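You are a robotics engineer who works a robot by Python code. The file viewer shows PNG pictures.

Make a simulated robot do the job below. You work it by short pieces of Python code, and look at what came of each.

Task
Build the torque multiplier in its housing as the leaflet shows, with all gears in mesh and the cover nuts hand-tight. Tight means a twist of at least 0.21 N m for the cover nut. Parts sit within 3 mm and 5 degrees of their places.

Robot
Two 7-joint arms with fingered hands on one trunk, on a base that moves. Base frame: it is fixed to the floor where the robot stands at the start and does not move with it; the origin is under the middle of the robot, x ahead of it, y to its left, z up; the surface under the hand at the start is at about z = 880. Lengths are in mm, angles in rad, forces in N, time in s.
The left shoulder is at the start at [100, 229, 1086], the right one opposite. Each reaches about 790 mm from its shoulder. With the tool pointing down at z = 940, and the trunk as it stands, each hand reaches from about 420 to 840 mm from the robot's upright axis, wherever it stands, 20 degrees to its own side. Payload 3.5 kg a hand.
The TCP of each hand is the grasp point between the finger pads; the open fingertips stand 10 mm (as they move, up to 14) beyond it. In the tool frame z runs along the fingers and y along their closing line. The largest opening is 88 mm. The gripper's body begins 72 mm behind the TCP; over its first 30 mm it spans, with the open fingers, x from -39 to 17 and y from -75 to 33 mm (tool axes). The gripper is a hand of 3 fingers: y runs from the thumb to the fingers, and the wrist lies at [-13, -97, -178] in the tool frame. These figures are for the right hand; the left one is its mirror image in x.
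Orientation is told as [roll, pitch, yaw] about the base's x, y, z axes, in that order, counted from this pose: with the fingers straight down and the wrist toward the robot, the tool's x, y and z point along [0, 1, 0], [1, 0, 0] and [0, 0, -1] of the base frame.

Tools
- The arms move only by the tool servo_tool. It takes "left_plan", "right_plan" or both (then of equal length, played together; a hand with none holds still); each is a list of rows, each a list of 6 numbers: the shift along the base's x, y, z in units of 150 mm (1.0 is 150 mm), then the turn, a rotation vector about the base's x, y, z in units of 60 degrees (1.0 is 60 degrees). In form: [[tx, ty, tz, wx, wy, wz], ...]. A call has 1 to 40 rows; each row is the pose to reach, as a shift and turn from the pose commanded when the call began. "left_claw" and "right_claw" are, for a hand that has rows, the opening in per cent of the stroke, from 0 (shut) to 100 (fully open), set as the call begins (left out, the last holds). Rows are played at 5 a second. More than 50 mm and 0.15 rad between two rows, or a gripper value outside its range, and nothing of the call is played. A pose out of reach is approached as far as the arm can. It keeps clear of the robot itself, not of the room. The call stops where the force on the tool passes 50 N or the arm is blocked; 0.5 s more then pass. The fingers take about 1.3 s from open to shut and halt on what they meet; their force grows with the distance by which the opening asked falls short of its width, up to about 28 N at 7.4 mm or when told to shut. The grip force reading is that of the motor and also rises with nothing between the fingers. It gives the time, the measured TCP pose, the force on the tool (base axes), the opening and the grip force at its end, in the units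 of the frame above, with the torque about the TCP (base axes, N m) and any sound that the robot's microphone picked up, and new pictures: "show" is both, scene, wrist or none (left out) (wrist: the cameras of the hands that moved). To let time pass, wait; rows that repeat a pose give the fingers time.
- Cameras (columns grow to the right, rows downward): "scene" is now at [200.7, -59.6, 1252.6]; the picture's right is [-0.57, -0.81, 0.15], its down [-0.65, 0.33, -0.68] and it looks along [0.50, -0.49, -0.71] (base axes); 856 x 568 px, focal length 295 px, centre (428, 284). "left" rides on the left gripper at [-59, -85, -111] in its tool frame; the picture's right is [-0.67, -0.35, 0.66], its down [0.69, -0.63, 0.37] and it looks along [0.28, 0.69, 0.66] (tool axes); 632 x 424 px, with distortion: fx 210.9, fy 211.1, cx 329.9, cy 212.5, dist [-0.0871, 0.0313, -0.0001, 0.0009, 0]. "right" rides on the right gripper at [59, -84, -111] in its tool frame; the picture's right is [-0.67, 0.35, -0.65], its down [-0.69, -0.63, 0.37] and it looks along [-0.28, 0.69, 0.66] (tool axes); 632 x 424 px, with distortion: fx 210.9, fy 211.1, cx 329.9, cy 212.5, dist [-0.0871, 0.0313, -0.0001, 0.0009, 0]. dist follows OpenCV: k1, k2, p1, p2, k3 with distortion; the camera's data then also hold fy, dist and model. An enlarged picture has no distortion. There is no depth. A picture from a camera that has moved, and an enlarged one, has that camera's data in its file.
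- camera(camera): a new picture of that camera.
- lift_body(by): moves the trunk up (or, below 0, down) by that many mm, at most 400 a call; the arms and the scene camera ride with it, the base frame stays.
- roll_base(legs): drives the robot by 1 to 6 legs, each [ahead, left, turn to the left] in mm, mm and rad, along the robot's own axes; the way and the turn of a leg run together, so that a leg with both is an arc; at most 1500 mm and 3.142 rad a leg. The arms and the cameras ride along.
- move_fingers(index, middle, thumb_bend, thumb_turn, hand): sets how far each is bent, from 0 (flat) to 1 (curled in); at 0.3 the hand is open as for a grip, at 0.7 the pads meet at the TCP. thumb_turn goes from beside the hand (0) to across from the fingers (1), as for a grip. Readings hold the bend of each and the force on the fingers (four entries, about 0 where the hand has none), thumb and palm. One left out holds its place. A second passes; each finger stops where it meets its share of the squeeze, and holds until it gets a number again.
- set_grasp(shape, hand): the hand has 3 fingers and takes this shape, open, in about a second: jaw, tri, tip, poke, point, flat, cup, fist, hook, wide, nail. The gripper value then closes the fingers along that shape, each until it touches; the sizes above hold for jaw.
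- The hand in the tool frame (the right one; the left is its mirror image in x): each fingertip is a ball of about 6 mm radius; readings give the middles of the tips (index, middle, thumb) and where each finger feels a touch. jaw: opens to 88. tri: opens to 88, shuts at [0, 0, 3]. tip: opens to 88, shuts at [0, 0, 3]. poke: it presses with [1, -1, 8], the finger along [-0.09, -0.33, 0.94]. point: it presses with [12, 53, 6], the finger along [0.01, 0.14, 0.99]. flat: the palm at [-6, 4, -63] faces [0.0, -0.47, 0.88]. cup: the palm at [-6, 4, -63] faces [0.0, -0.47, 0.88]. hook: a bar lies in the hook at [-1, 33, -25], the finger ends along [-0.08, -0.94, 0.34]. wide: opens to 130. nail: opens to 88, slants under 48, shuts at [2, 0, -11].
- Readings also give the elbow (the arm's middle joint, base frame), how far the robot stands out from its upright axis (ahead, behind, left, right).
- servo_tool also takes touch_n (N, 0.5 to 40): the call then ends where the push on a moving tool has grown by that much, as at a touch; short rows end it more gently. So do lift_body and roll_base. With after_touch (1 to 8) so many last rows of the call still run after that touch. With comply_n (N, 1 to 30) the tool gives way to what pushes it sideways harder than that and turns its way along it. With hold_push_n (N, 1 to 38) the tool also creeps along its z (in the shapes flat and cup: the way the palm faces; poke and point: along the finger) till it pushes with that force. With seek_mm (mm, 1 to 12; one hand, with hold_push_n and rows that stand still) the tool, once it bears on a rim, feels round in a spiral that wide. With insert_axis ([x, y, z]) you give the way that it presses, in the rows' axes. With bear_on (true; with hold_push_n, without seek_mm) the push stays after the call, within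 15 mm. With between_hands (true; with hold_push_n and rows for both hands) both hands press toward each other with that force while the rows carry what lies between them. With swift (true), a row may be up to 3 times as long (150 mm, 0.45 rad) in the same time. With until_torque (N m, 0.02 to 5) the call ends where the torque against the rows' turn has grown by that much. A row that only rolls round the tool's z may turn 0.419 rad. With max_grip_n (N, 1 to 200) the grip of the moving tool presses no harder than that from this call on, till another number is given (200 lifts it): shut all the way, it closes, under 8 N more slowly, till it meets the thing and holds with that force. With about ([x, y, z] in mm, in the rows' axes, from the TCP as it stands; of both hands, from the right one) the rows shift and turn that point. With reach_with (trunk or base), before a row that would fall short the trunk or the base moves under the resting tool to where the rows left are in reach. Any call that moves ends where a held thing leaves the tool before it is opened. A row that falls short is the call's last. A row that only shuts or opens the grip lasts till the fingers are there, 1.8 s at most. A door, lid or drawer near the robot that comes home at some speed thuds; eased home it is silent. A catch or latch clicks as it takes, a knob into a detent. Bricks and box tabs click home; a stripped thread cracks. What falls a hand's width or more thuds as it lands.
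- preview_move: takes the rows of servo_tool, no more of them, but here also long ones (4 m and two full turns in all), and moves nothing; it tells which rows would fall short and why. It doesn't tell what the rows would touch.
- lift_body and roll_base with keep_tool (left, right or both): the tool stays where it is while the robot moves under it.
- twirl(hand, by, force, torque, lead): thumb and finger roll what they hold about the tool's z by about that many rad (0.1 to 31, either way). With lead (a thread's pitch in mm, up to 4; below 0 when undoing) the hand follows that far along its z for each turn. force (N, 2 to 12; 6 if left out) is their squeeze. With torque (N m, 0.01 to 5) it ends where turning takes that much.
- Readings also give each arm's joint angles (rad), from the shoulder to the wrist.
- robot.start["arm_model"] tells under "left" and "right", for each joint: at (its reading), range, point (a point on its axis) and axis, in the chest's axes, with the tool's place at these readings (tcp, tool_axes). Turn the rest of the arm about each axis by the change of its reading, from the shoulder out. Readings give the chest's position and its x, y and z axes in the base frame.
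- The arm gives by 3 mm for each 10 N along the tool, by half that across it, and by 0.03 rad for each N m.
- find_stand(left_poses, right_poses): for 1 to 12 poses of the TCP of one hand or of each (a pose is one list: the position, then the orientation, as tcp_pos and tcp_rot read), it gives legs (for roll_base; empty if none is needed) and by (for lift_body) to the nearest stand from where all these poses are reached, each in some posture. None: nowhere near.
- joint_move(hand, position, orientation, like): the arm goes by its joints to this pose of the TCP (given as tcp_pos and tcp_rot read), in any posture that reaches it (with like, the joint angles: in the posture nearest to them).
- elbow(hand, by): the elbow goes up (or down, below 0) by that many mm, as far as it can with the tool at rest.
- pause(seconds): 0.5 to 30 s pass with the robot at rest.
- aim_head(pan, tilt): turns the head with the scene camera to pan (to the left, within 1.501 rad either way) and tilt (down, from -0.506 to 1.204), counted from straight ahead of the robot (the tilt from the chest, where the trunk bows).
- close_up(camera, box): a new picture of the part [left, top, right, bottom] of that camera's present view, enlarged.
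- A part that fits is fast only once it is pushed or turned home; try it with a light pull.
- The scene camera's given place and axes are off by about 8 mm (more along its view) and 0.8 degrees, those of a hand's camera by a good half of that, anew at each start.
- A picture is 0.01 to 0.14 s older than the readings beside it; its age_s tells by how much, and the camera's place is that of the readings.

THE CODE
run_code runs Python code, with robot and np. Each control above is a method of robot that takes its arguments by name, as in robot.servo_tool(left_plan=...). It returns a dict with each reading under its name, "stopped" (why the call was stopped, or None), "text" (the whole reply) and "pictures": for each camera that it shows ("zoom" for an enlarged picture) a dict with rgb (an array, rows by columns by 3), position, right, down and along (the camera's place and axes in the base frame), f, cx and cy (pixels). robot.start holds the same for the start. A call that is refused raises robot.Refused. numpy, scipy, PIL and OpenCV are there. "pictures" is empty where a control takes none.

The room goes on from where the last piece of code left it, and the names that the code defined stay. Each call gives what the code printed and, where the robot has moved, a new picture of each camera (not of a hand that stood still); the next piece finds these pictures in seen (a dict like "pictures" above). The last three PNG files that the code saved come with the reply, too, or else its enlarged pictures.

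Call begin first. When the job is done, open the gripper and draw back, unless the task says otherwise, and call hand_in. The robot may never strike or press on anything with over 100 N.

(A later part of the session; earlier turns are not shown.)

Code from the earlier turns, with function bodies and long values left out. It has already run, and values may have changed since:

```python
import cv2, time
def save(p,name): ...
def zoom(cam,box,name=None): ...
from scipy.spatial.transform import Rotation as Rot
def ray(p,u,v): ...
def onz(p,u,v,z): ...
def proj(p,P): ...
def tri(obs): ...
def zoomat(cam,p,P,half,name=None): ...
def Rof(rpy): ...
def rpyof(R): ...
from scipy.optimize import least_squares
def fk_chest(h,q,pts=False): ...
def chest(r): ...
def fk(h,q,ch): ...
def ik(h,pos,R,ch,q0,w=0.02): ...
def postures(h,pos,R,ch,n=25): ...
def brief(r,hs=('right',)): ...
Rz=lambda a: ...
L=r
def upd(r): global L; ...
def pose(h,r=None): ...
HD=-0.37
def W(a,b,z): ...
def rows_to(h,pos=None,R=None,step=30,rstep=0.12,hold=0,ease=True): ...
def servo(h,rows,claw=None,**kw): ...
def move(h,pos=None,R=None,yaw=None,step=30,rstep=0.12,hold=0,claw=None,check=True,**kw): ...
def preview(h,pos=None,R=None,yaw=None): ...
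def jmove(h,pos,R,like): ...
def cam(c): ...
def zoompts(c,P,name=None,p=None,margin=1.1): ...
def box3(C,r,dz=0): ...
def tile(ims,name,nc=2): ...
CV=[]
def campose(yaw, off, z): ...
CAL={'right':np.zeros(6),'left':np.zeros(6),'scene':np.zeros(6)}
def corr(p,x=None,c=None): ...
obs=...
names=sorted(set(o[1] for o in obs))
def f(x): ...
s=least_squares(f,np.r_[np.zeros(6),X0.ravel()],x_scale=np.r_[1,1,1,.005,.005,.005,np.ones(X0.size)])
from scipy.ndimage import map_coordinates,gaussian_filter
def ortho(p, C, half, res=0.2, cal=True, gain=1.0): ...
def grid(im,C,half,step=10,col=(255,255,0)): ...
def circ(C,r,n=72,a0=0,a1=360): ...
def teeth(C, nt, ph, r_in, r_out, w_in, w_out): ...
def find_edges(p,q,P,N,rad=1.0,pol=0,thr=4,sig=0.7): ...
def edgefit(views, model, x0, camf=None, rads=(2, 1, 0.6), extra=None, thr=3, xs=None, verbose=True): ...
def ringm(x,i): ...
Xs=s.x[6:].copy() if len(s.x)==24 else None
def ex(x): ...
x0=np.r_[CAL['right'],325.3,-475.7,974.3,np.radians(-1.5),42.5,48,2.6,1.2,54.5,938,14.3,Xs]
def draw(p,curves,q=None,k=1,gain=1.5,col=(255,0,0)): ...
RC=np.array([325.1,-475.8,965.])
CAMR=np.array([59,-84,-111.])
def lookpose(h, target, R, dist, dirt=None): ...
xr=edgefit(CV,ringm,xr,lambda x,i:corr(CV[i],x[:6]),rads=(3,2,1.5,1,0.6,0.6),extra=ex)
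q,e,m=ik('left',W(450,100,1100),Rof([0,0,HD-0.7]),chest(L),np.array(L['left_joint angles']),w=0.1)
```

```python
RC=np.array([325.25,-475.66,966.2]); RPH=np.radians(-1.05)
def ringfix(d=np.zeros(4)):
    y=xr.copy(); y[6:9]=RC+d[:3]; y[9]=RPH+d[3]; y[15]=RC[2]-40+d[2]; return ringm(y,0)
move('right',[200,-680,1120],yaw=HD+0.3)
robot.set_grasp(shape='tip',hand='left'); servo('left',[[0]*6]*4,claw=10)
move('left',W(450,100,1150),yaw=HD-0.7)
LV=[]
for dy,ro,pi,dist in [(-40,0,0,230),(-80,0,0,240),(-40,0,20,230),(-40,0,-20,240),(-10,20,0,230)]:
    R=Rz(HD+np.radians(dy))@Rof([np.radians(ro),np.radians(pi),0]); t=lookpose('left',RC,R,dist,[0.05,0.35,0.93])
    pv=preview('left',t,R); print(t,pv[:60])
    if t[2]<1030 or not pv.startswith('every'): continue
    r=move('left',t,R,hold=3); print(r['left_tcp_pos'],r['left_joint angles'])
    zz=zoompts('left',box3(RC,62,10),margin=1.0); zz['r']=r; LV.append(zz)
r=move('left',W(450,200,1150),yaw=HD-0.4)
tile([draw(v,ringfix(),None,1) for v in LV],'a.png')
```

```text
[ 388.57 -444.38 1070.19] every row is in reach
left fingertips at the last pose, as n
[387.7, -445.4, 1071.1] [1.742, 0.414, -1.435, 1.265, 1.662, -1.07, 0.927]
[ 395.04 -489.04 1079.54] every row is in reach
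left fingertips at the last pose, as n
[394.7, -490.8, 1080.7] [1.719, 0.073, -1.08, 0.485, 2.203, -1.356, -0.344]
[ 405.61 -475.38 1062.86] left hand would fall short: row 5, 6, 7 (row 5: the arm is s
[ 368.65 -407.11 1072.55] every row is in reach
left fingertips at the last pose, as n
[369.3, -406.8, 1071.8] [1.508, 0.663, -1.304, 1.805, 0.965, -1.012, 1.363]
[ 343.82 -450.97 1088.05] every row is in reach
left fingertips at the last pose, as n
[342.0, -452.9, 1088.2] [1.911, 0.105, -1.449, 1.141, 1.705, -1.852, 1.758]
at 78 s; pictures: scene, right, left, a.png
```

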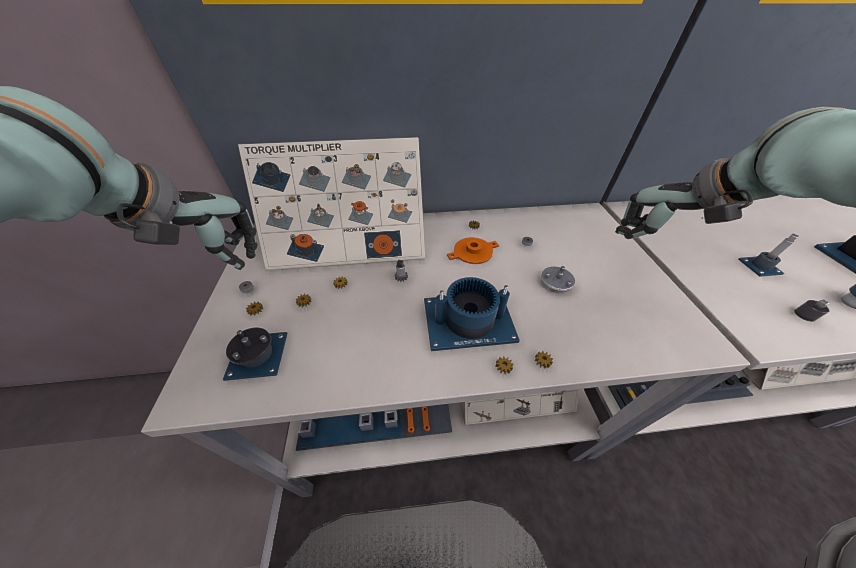

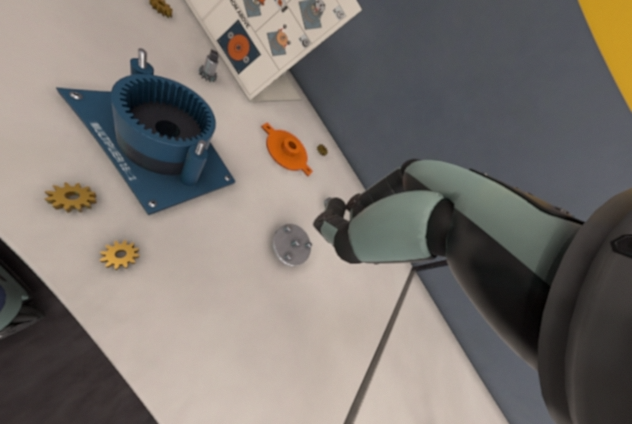

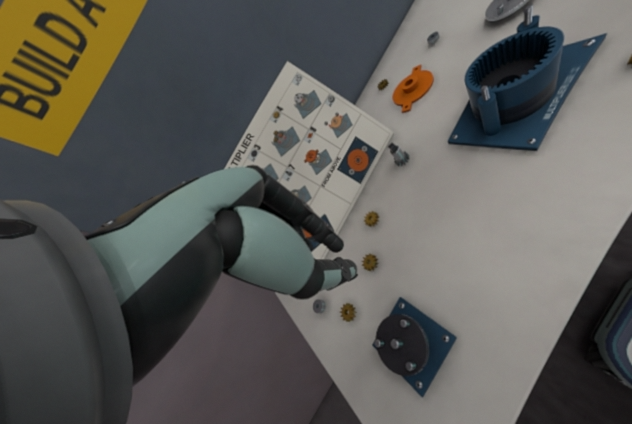

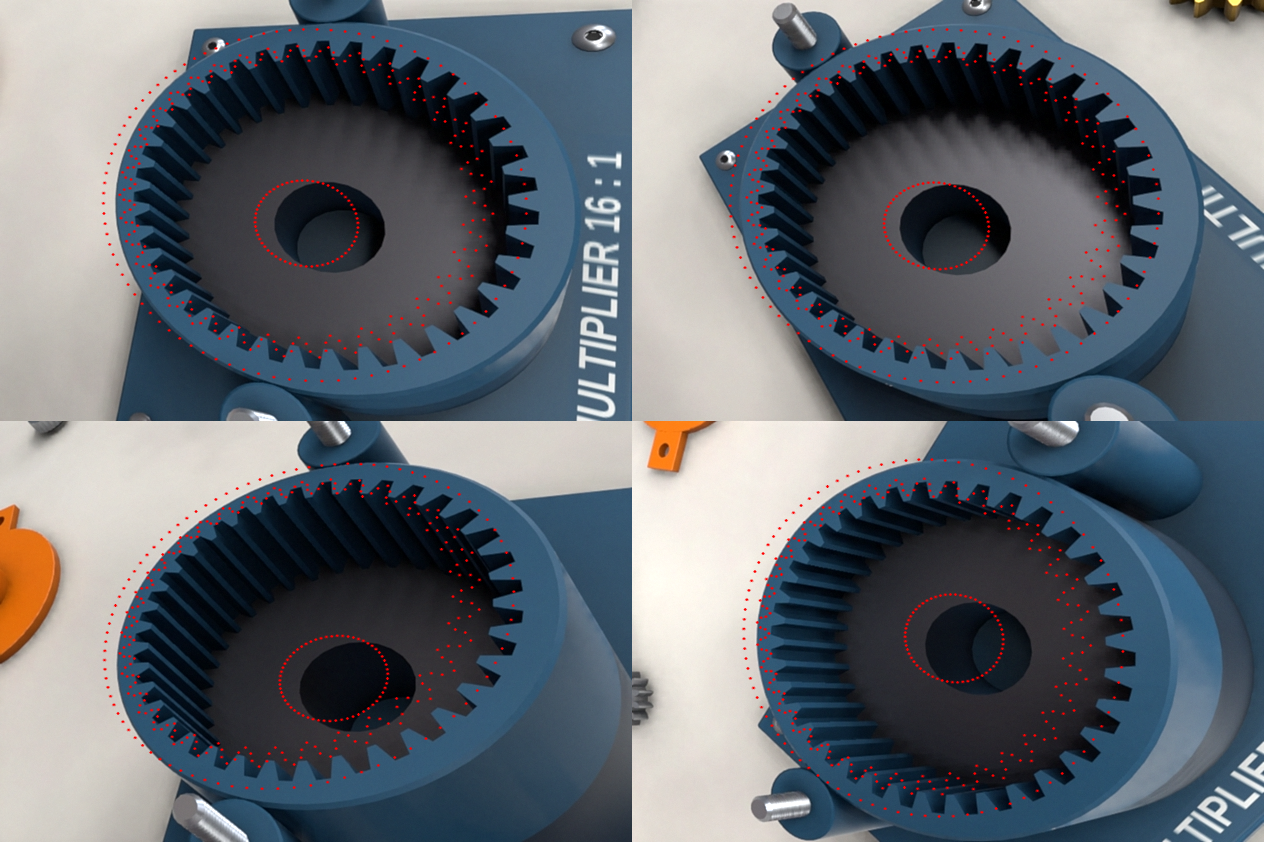

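```python
HP=dict(BL=[409.7,-418.6,891.5],BR=[349.9,-575.2,891.5],FL=[300.7,-377.0,891.5],FR=[240.9,-533.6,891.5],SL=[348.4,-414.8,988],SR=[302.0,-536.5,988],H=[325.25,-475.66,926.3])
ol=[(0,'H',329.5,227),(1,'H',323.5,229),(2,'H',358,266),(3,'H',346.5,227),(0,'BR',213,46),(0,'FR',594,35),(1,'BR',95,160),(1,'FR',345,4),(1,'SR',153,13),(2,'SL',188,382),(3,'SL',128,385)]
def fl(x): return np.concatenate([proj(corr(LV[i],x),HP[n])[0]-[u,v] for i,n,u,v in ol])
s=least_squares(fl,np.zeros(6),x_scale=[1,1,1,.005,.005,.005]); print(s.x[:3],np.degrees(s.x[3:]),s.fun)
xl=edgefit(LV,lambda x,i:ringfix(),s.x,lambda x,i:corr(LV[i],x),rads=(2,1.5,1,.6),extra=fl); print(xl[:3],np.degrees(xl[3:]))
CAL['left']=xl
for i,v in enumerate(LV):
    x=edgefit([v],lambda x,i:ringfix(x),np.zeros(4),rads=(1,0.6),verbose=False); print(i,x[:3],np.degrees(x[3]).round(2))
SV=zoompts('scene',np.array(list(HP.values())),margin=1.2)
tile([draw(SV,ringfix()+[np.array(list(HP.values()))],None,1.5)],'a.png',1)
```

```text
[ 0.22  1.3  12.21] [ 0.18  0.   -0.23] [-1.76  1.75  2.84  2.09  0.48 -2.21 -1.91 -6.01  0.21  1.22 -0.89  1.04  0.28  0.9   0.97  0.07  1.03 -0.66 -0.1   3.09 -0.82 -1.64]
n 729 med|res|px 0.81
[-4.19 -2.25 11.25] [-0.87  0.86 -0.35]
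0 [-0.78 -0.36  0.66] 0.53
1 [-0.04 -0.68  0.14] 0.52
2 [ 0.35 -0.1  -0.72] 0.32
3 [-0.53  1.55 -0.41] 0.49
at 78 s; pictures: a.png
```

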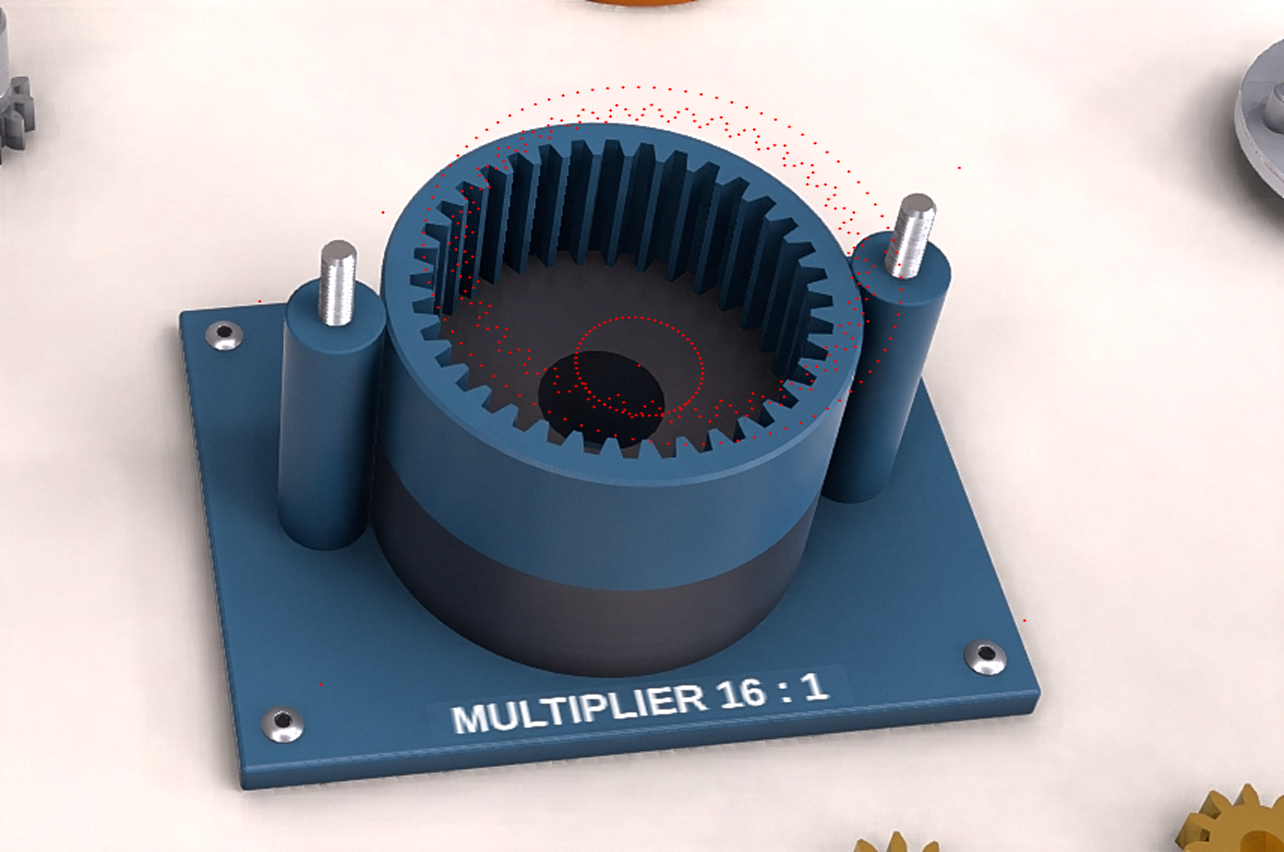

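```python
os_=dict(BL=(224,332),FL=(282,720),FR=(985,653),SL=(338,251),SR=(918,204),H=(601,400))
def fs(x): return np.r_[np.concatenate([proj(corr(SV,x),HP[n])[0]-np.array(uv)/1.5 for n,uv in os_.items()]),x[:3]/8,x[3:]/0.014]
s=least_squares(fs,np.zeros(6),x_scale=[1,1,1,.005,.005,.005]); print(s.x[:3],np.degrees(s.x[3:]),s.fun)
xs_=edgefit([SV],lambda x,i:ringfix(),s.x,lambda x,i:corr(SV,x),rads=(1.5,1,.6),extra=fs); print(xs_[:3],np.degrees(xs_[3:]))
CAL['scene']=xs_
p=cam('scene'); p['cam']='scene'; q=corr(p)
P0={}
for n,(u,v,z) in dict(g1=(254.5,307,893),g2=(303.5,299,893),g3=(340,281,893),g4=(474,223,893),g5=(504.5,364,893),g6=(544,358,893),n1=(246.5,285,897),n2=(527,240,897),sun=(401,275,893),cover=(473,250,888),car2=(558,278,901),car1=(248,347,928)).items():
    P0[n]=onz(q,u,v,z); print(n,P0[n])
ZS={n:zoompts('scene',box3(P0[n],40,10),p=p) for n in ['car1','car2','sun','n2']}
tile(list(ZS.values()),'a.png')
```

```text
[  9.89 -10.64   0.07] [-0.21 -0.04  0.18] [ 0.07  0.3  -0.58  0.29  0.44  0.32  1.3  -0.13 -0.61 -0.21 -0.62 -0.59  1.24 -1.33  0.01 -0.26 -0.05  0.23]
n 365 med|res|px 0.18
[ 6.6  -5.72 -2.12] [0.28 0.21 0.3 ]
g1 [575.4  -53.47 893.  ]
g2 [ 548.63 -157.96  893.  ]
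g3 [ 566.94 -250.53  893.  ]
g4 [ 621.07 -684.88  893.  ]
g5 [ 196.93 -474.89  893.  ]
g6 [ 171.1  -553.49  893.  ]
n1 [653.26 -44.59 897.  ]
n2 [ 478.12 -770.44  897.  ]
sun [ 516.96 -394.04  893.  ]
cover [ 520.14 -615.18  888.  ]
car2 [ 321.4  -734.44  901.  ]
car1 [439.53 -42.36 928.  ]
at 78 s; pictures: a.png
```

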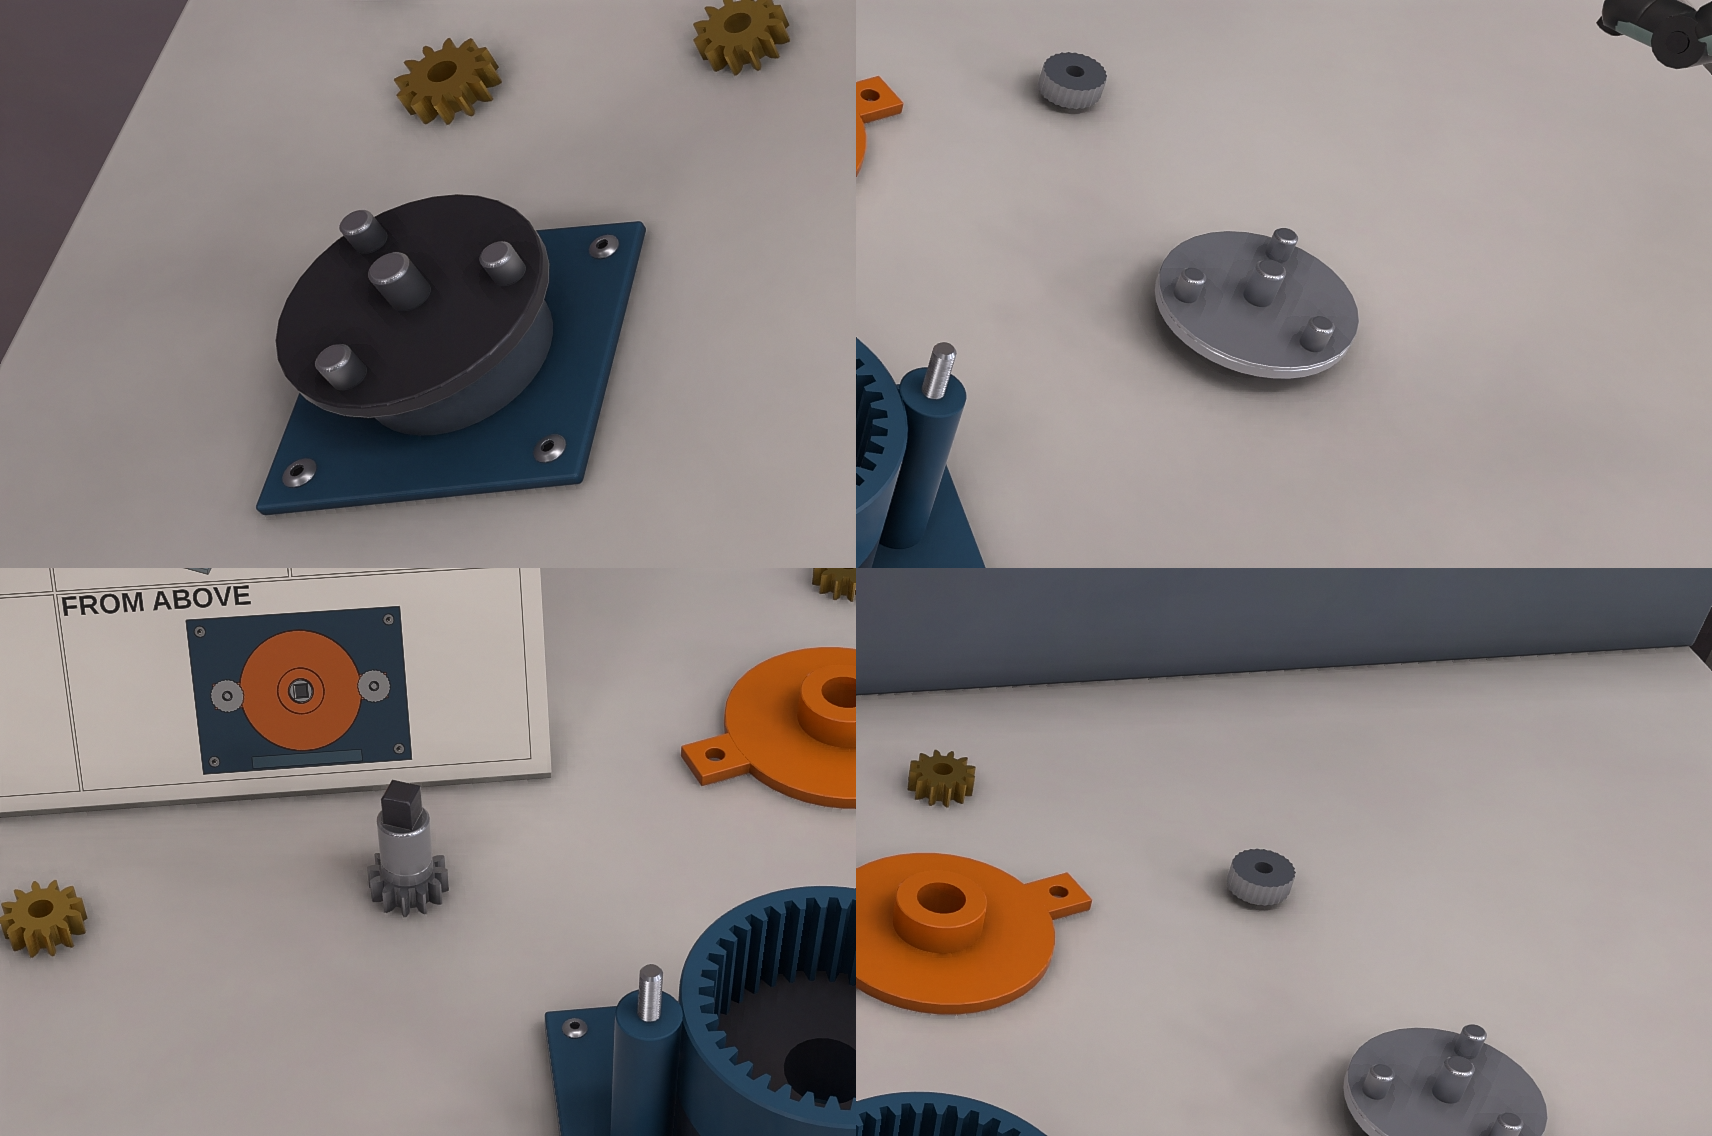

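```python
def look(h,target,yaw,dist=200,dirt=[0.05,0.35,0.93],r=45,dz=12,ro=0,pi=0,zmin=960,hold=3):
    R=Rz(yaw)@Rof([ro,pi,0]); t=lookpose(h,target,R,dist,dirt); assert t[2]>zmin,t
    rr=move(h,t,R,hold=hold)
    zz=zoompts(h,box3(target,r,dz),margin=1.0); zz['r']=rr; return zz
C1=[look('left',P0['car1'],HD+a,dist=d,dirt=dt) for a,d,dt in [(-0.3,200,[0.05,0.35,0.93]),(0.5,200,[0.05,0.35,0.93]),(-1.1,260,[-0.1,0.65,0.75])]]
C1.append(ZS['car1'])
tile(C1,'a.png')
```

```text
at 87 s; pictures: scene, left, a.png
```

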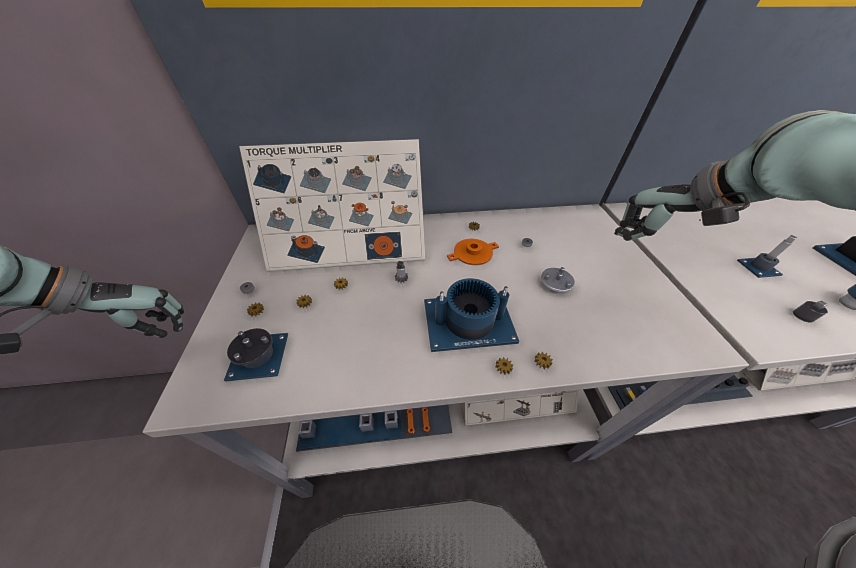

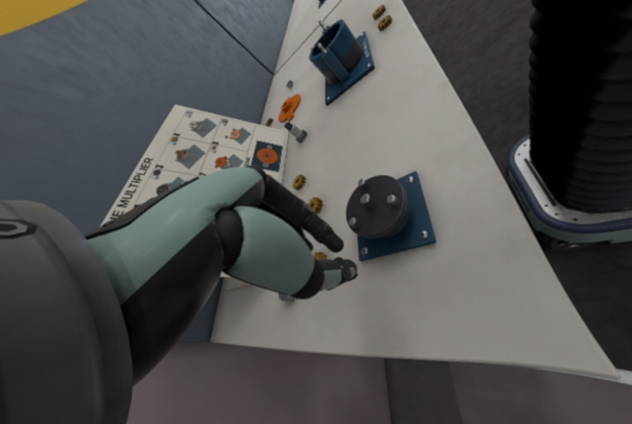

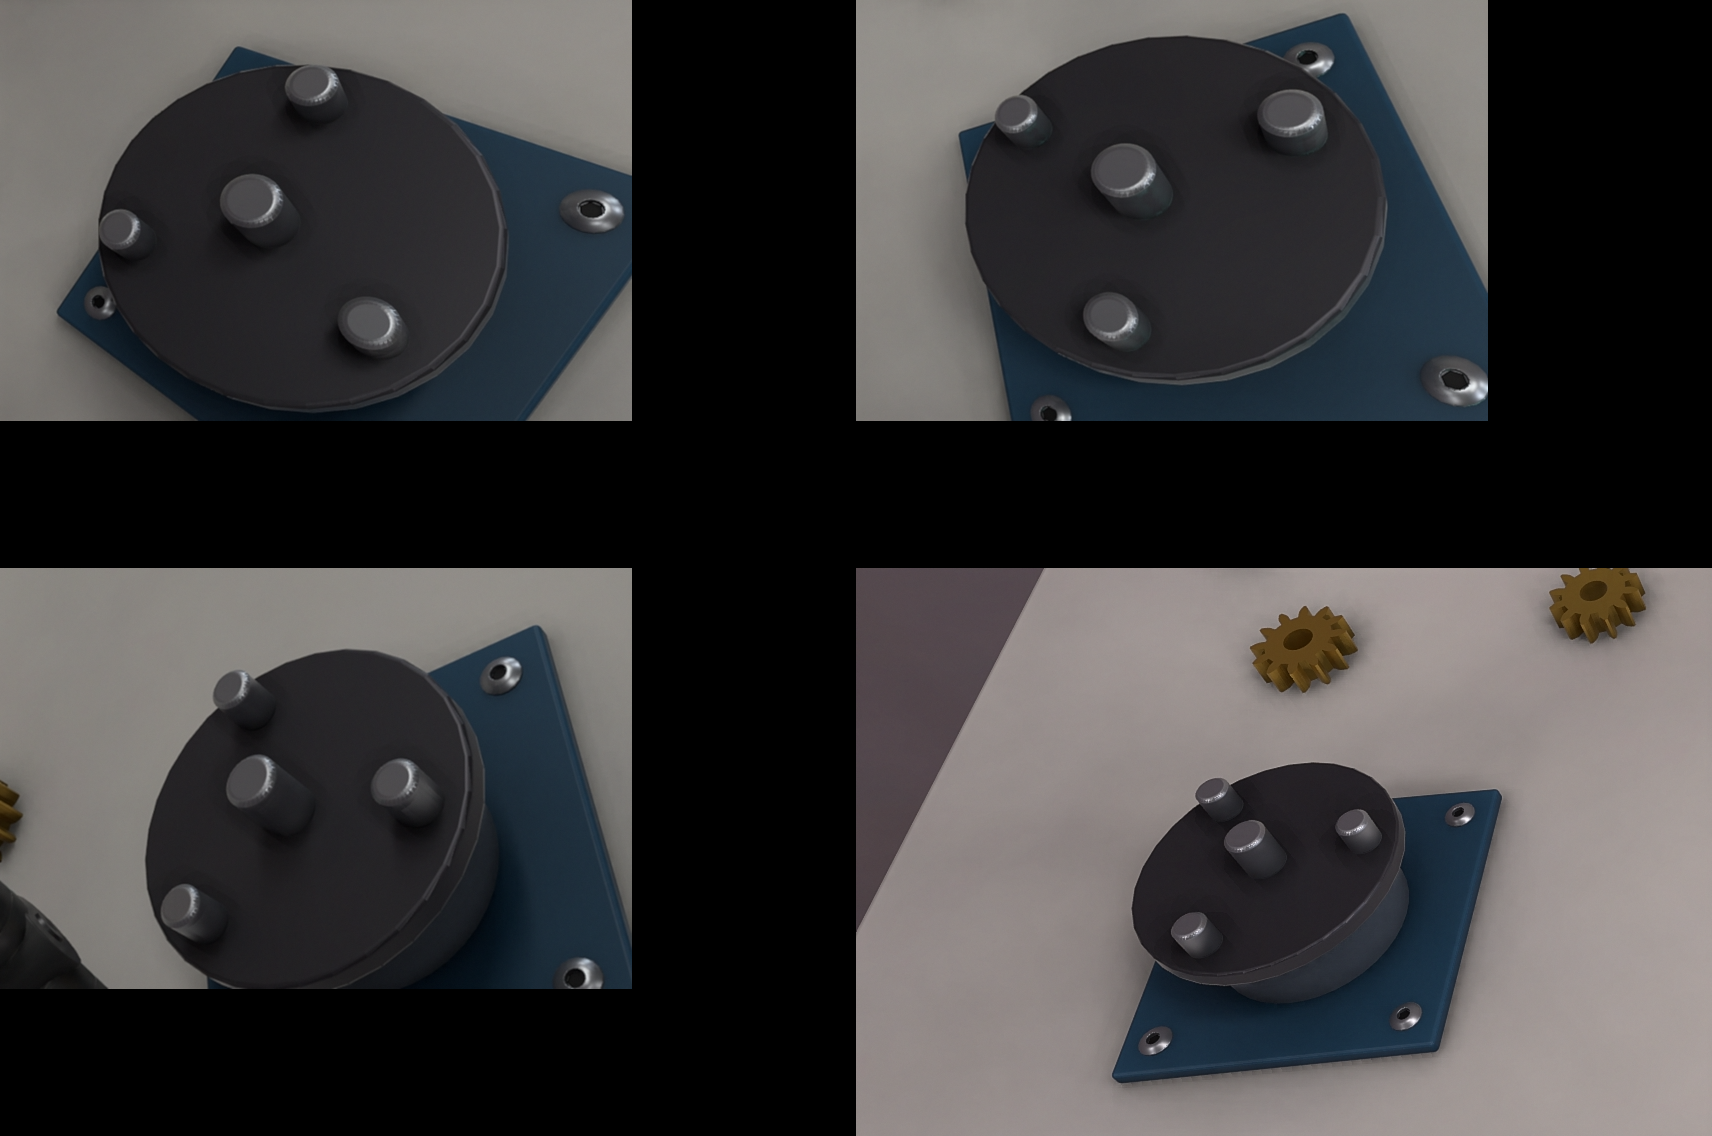

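```python
def T(views,uvs): return tri([(corr(v),*uv) for v,uv in zip(views,uvs) if uv is not None])
cp={}
for n,uvs in dict(O=[(249,199),(267,169),(251,211),(388,265)],A=[(120,229),(159,112),(180,338),(357,222)],B=[(312,83),(433,110),(232,121),(495,254)],C=[(367,323),(253,315),(396,215),(333,357)]).items():
    cp[n],e=T(C1[:3],uvs); print(n,cp[n],np.array(e),T(C1,uvs))
for n in 'ABC': d=cp[n]-cp['O']; print(n,np.hypot(*d[:2]),np.degrees(np.arctan2(d[1],d[0])))
def cm(x,i): return [(*circ([x[0],x[1],x[2]],x[3],60),0)]
x=edgefit(C1[:3],cm,[*cp['O'][:2],cp['O'][2]-18,40],rads=(3,2,1,.6)); print(x)
cv=[circ(x[:3],x[3])]+[circ(cp[n]-[0,0,1],5 if n!='O' else 6,24) for n in cp]+[circ([*cp[n][:2],x[2]],5 if n!='O' else 6,24) for n in cp]
tile([draw(v,cv,None,1.3) for v in C1[:3]],'a.png')
```

```text
O [448.54 -40.82 938.9 ] [0.51 0.12 0.52] (array([448.95, -41.13, 939.46]), [0.547170452651456, 0.5984206419557173, 1.1650645841519194, 2.07345136705369])
A [476.79 -30.66 933.68] [0.25 0.38 0.28] (array([477.47, -31.26, 933.28]), [0.8762391785579299, 0.3949715534900635, 0.7659424482451889, 1.793241126101554])
B [443.39 -71.11 932.12] [0.12 0.61 0.49] (array([443.44, -70.7 , 933.53]), [0.5104301183424241, 0.28073396063781353, 1.1439577062118103, 1.4436443351942456])
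C [425.8  -20.87 933.91] [0.37 0.15 0.29] (array([426.17, -21.28, 934.24]), [0.6491364085539646, 0.5364830200732355, 0.8101418392170003, 1.801016756464731])
A 30.01592260863794 19.776530575967833
B 30.72087856837364 -99.65182010604143
C 30.24922886718903 138.74784844488315
n 145 med|res|px 0.66
[448.86 -40.84 918.    41.02]
at 87 s; pictures: a.png
```

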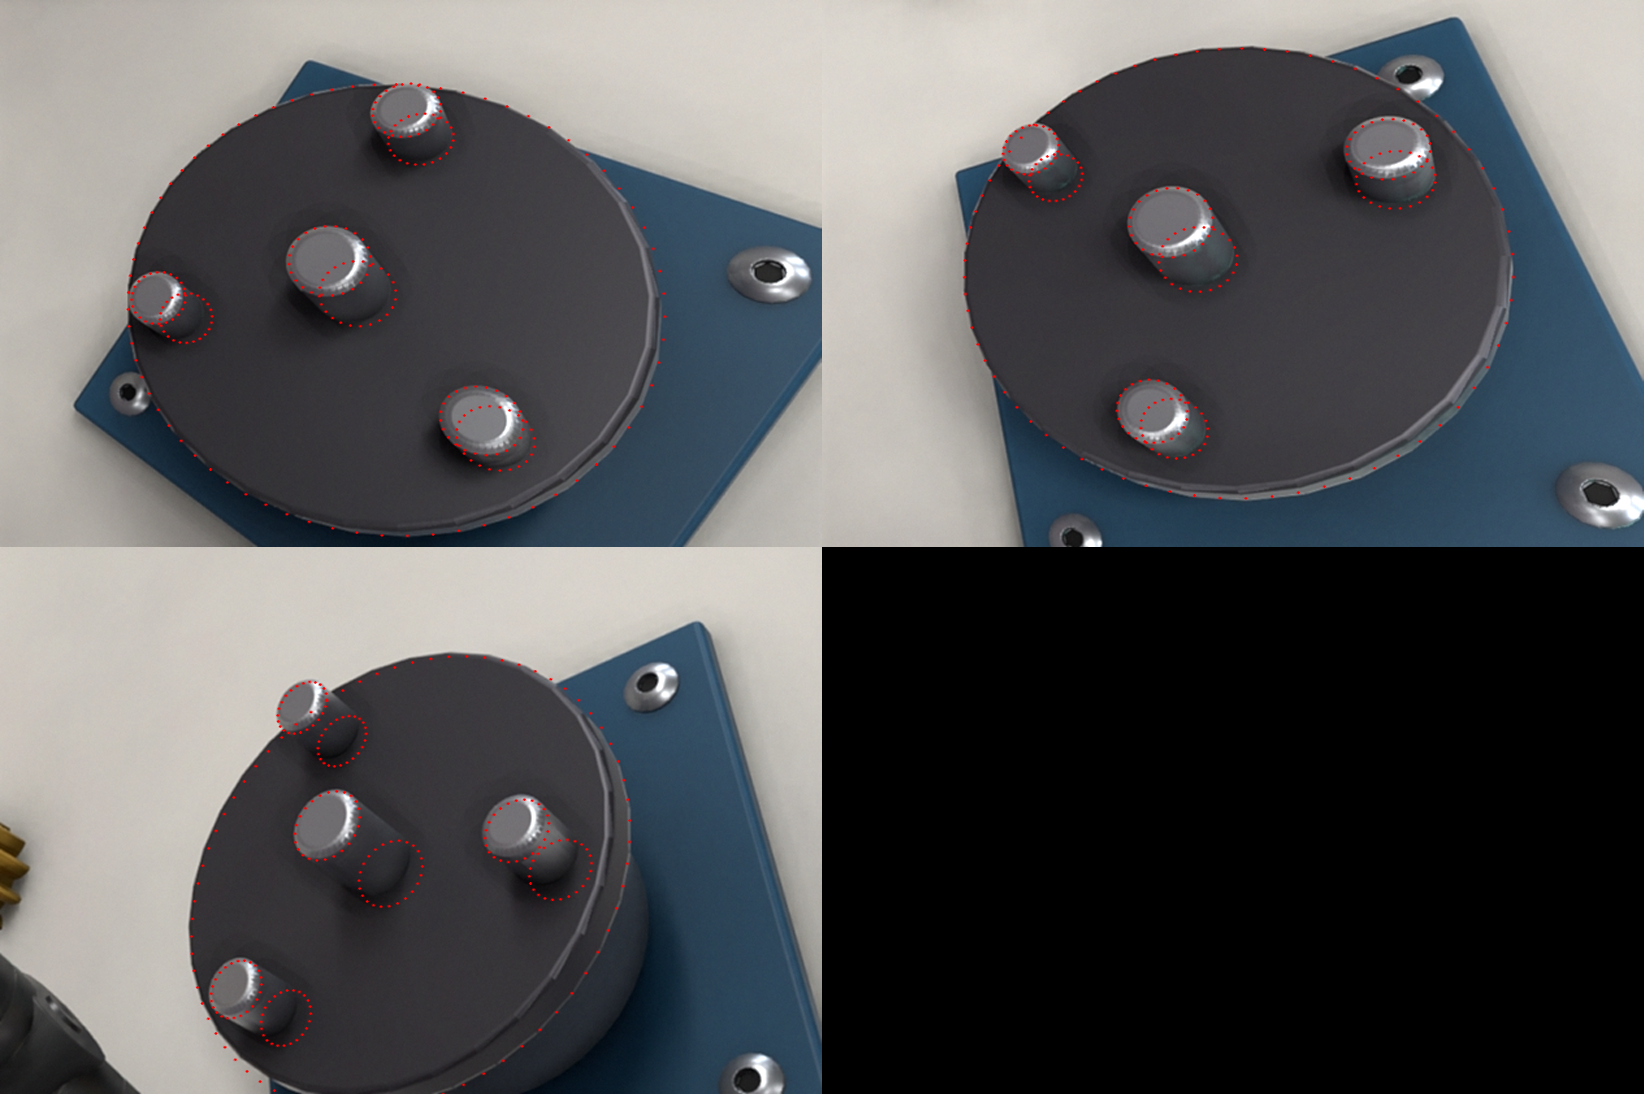

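```python
ch=chest(L); QA=np.array([1.2,0.95,-1.2,1.8,1.5,-1.4,1.0])
def Rlean(phi,side,tau):
    # side=+1: yaw=phi+90 ; side=-1: yaw=phi-90 ; fingers point outward by tau
    e=np.array([np.cos(phi),np.sin(phi),0]); y=side*np.array([-e[1],e[0],0]); z=e*np.sin(tau)+np.array([0,0,-np.cos(tau)])
    return np.array([np.cross(y,z),y,z]).T
for h in ('right','left'):
  for side in (-1,1):
    o=[]
    for ph in range(-180,180,20):
        phi=np.radians(ph); R=Rlean(phi,side,np.radians(25)); t=RC+24*np.array([np.cos(phi),np.sin(phi),0])-[0,0,20]
        q,e,m=ik(h,t,R,ch,QA,w=0.1)
        if e<0.2 and m>0.2 and q[4]>0 and q[5]<0: o.append('%d(m%.1f q4 %.1f q6 %.1f)'%(ph,m,q[3],q[5]))
    print(h,side,*o)
for y in range(-120,60,20):
    q,e,m=ik('left',RC,Rof([0,0,HD+np.radians(y)]),ch,QA,w=0.1); print(y,q,round(e,2),round(m,2))
```

```text
right -1 -80(m0.2 q4 0.9 q6 -2.4) 0(m0.3 q4 1.8 q6 -2.2) 20(m0.5 q4 1.9 q6 -2.0) 40(m0.6 q4 1.9 q6 -1.8) 60(m0.6 q4 1.9 q6 -1.5) 80(m0.7 q4 1.9 q6 -1.1) 100(m0.8 q4 1.7 q6 -1.2) 120(m0.9 q4 1.5 q6 -1.6) 140(m0.7 q4 1.3 q6 -1.9) 160(m0.4 q4 1.0 q6 -2.1)
right 1 -180(m0.2 q4 1.3 q6 -2.0) -160(m0.4 q4 1.5 q6 -1.9) -140(m0.6 q4 1.7 q6 -2.0) -120(m0.7 q4 1.8 q6 -2.0) -100(m0.6 q4 1.9 q6 -1.8) -80(m0.6 q4 1.9 q6 -1.5) -60(m0.6 q4 1.9 q6 -1.2) -40(m0.7 q4 1.8 q6 -1.0) -20(m0.9 q4 1.7 q6 -1.3) 0(m0.9 q4 1.5 q6 -1.6) 20(m0.7 q4 1.3 q6 -1.9) 40(m0.4 q4 1.0 q6 -2.1)
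left -1 -60(m0.3 q4 0.6 q6 -1.4) -40(m0.5 q4 1.0 q6 -1.0) -20(m0.6 q4 1.2 q6 -0.9) 0(m0.6 q4 1.2 q6 -1.1) 20(m0.5 q4 1.2 q6 -1.3) 40(m0.4 q4 1.1 q6 -1.6) 60(m0.2 q4 0.9 q6 -1.8)
left 1 -180(m0.4 q4 0.7 q6 -1.3) -160(m0.6 q4 1.1 q6 -1.0) -140(m0.6 q4 1.2 q6 -0.9) -120(m0.5 q4 1.3 q6 -1.2) -100(m0.4 q4 1.2 q6 -1.5) -80(m0.3 q4 1.1 q6 -1.8)
-120 [ 1.55 -0.19 -0.62  0.21  1.97 -1.68 -1.03] 1.32 0.18
-100 [ 1.4  -0.03 -0.84  0.64  1.92 -1.45 -0.59] 0.02 0.37
-80 [ 1.36  0.12 -1.03  0.98  1.73 -1.19 -0.09] 0.0 0.52
-60 [ 1.4   0.19 -1.19  1.16  1.46 -1.08  0.49] 0.0 0.6
-40 [ 1.44  0.19 -1.27  1.24  1.25 -1.19  1.09] 0.0 0.59
-20 [ 1.49  0.12 -1.32  1.23  1.2  -1.41  1.58] 0.0 0.53
0 [ 1.55  0.02 -1.37  1.12  1.29 -1.63  1.99] 0.01 0.43
20 [ 1.64 -0.11 -1.44  0.9   1.48 -1.79  2.32] 0.01 0.29
40 [ 1.69 -0.34 -1.42  0.45  1.6  -1.91  2.48] 0.08 0.06
at 87 s; pictures: none, as the robot has not moved
```

```python
def err(h,pos,R):
    p,Rc=pose(h); return np.array(pos)-p,Rot.from_matrix(R@Rc.T).as_rotvec()
def goto(h,pos,R,n=3,tol=0.45,rtol=0.004,verbose=True,**kw):
    r=move(h,pos,R,hold=2,**kw)
    for i in range(n):
        d,w=err(h,pos,R)
        if np.linalg.norm(d)<tol and np.linalg.norm(w)<rtol: break
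        r=move(h,pos,R,hold=2)
    d,w=err(h,pos,R)
    if verbose: print('goto',h,'err',d,np.degrees(w),'F',r[h+'_force'])
    return r
def tips(h,r=None):
    r=r or L; p,R=pose(h,r); return p+np.array(r[h+'_fingertips'])@R.T
Y1=np.radians(19.6); R1=Rof([0,0,Y1]); O1=np.array([448.6,-40.8,939.])
move('left',[O1[0],O1[1],1030],R1)
upd(robot.set_grasp(shape='tri',hand='left')); r=servo('left',[[0]*6]*5,claw=28); print(r['left_gripper_width'],r['left_fingertips'])
t=O1-R1@[0.3,1.2,0]; t[2]=960
goto('left',t,R1)
v1=zoompts('left',box3(O1,40,15)); v2=zoompts('scene',box3(O1,40,15))
cv=[circ(cp[n]-[0,0,1],5 if n!='O' else 6,24) for n in cp]+[tips('left')]
tile([draw(v1,cv,None,1.35),draw(v2,cv)],'a.png')
```

```text
24.4 [[-8.4, 17.9, 2.7], [7.9, 18.3, 3.2], [-0.5, -19.4, 2.2]]
goto left err [ 0.77 -1.29 -2.7 ] [0.11 0.04 0.06] F [0.3, -0.9, 0.1]
at 98 s; pictures: scene, left, a.png
```

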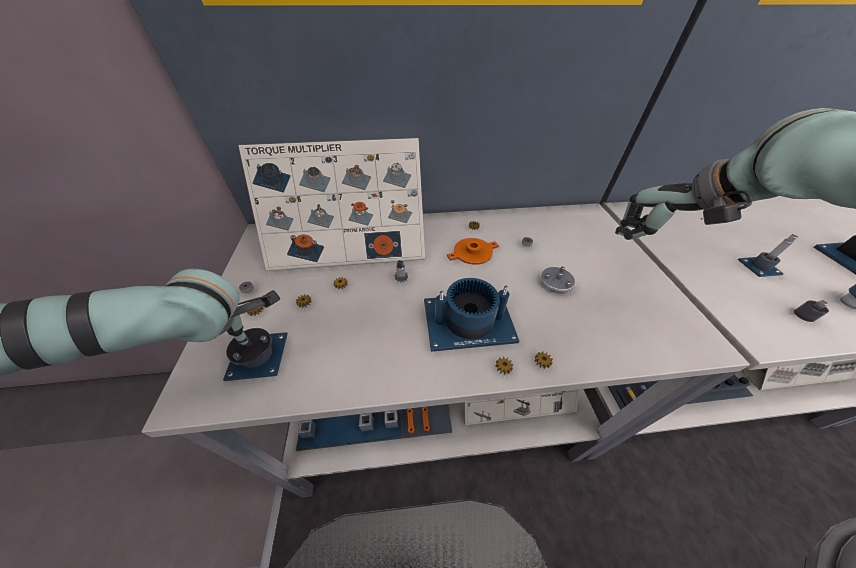

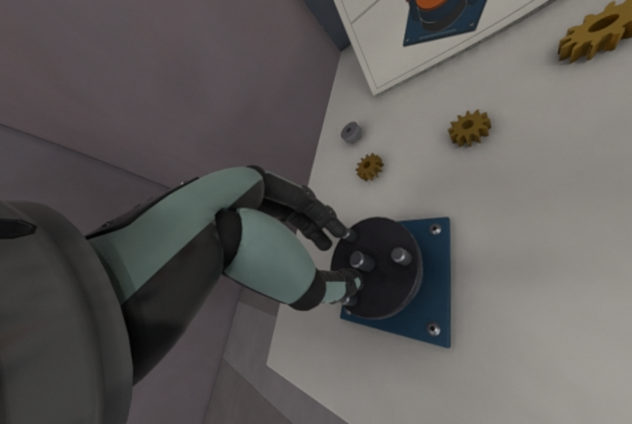

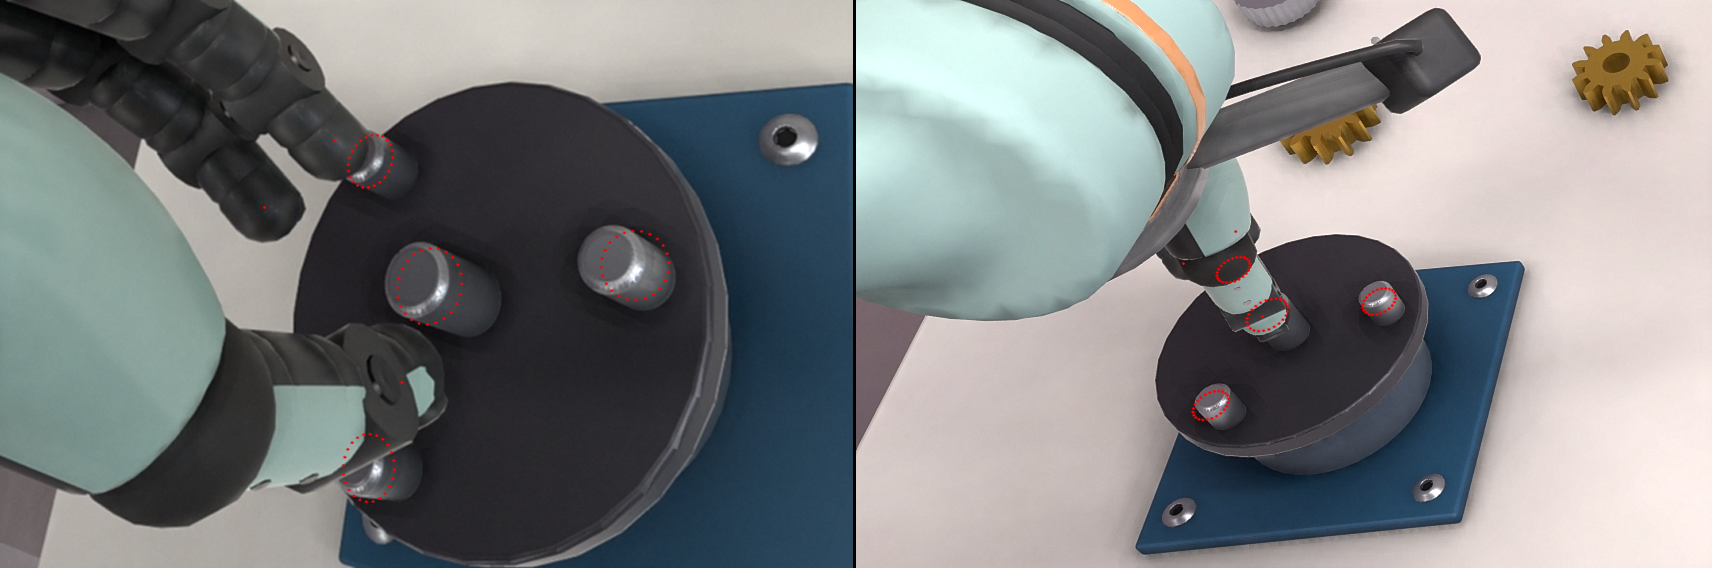

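```python
def rel(h,d,w=(0,0,0),n=1,hold=2,**kw):
    row=np.r_[np.array(d)/150,np.array(w)/(np.pi/3)]
    rows=[list(map(float,row*(i+1)/n)) for i in range(n)]; rows+=[rows[-1]]*hold
    return servo(h,rows,**kw)
p0=pose('left')[0]; print(p0,t)
for d in [(0,0,0),(0,0,0),(0,0,2),(0,0,2),(0,0,2),(0,0,-1),(0,0,-1),(0,0,-1),(0,0,0),(1,0,0),(1,0,0),(-1,0,0),(-1,0,0),(0,1,0),(0,1,0),(0,-1,0),(0,-1,0)]:
    r=rel('left',d); print(d,pose('left')[0]-p0,r['left_tcp_rot'],r['chest position'],r['robot x, y, heading'])
```

```text
[446.8 -40.2 962.7] [447.57 -41.49 960.  ]
(0, 0, 0) [0.2 0.  0. ] [-0.002, -0.002, 0.341] [-95.2, -146.0, 1218.0] [-91.7, -150.2, -0.368]
(0, 0, 0) [0.2 0.  0. ] [-0.002, -0.002, 0.341] [-95.2, -146.0, 1218.0] [-91.7, -150.2, -0.368]
(0, 0, 2) [ 1.4 -1.1  0.5] [-0.002, -0.002, 0.341] [-95.2, -146.1, 1218.0] [-91.7, -150.2, -0.368]
(0, 0, 2) [ 1.  -1.   3.1] [-0.002, -0.002, 0.341] [-95.2, -146.0, 1218.0] [-91.7, -150.2, -0.368]
(0, 0, 2) [ 0.9 -0.6  4. ] [-0.002, -0.002, 0.341] [-95.2, -146.0, 1218.0] [-91.7, -150.2, -0.368]
(0, 0, -1) [ 1.3 -0.1  3.5] [-0.002, -0.002, 0.341] [-95.2, -146.0, 1218.0] [-91.7, -150.2, -0.368]
(0, 0, -1) [-1.   0.7  2.2] [-0.002, 0.0, 0.341] [-95.2, -146.0, 1218.0] [-91.7, -150.2, -0.368]
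(0, 0, -1) [-0.6  0.7  1.6] [-0.002, 0.0, 0.341] [-95.2, -146.0, 1218.0] [-91.7, -150.2, -0.368]
(0, 0, 0) [-0.5  0.7  1.6] [-0.002, -0.002, 0.341] [-95.2, -146.0, 1218.0] [-91.7, -150.2, -0.368]
(1, 0, 0) [1.1 0.1 0.8] [-0.002, 0.0, 0.341] [-95.1, -146.0, 1218.0] [-91.7, -150.2, -0.368]
(1, 0, 0) [2.6 0.8 0.5] [-0.002, -0.002, 0.341] [-95.2, -146.0, 1218.0] [-91.7, -150.2, -0.368]
(-1, 0, 0) [1.3 0.  2.3] [-0.002, -0.002, 0.341] [-95.2, -146.0, 1218.0] [-91.7, -150.2, -0.368]
(-1, 0, 0) [1.3 0.5 0.2] [-0.002, -0.002, 0.341] [-95.2, -146.0, 1218.0] [-91.7, -150.2, -0.368]
(0, 1, 0) [1.3 0.4 0.2] [-0.002, -0.002, 0.341] [-95.2, -146.0, 1218.0] [-91.7, -150.2, -0.368]
(0, 1, 0) [0.1 1.8 0.5] [-0.002, -0.002, 0.341] [-95.2, -146.0, 1218.0] [-91.7, -150.2, -0.368]
(0, -1, 0) [0.3 1.  1.4] [-0.002, -0.002, 0.341] [-95.1, -146.1, 1218.0] [-91.7, -150.2, -0.368]
(0, -1, 0) [0.2 0.7 1. ] [-0.002, -0.002, 0.341] [-95.2, -146.0, 1218.0] [-91.7, -150.2, -0.368]
at 111 s; pictures: scene
```

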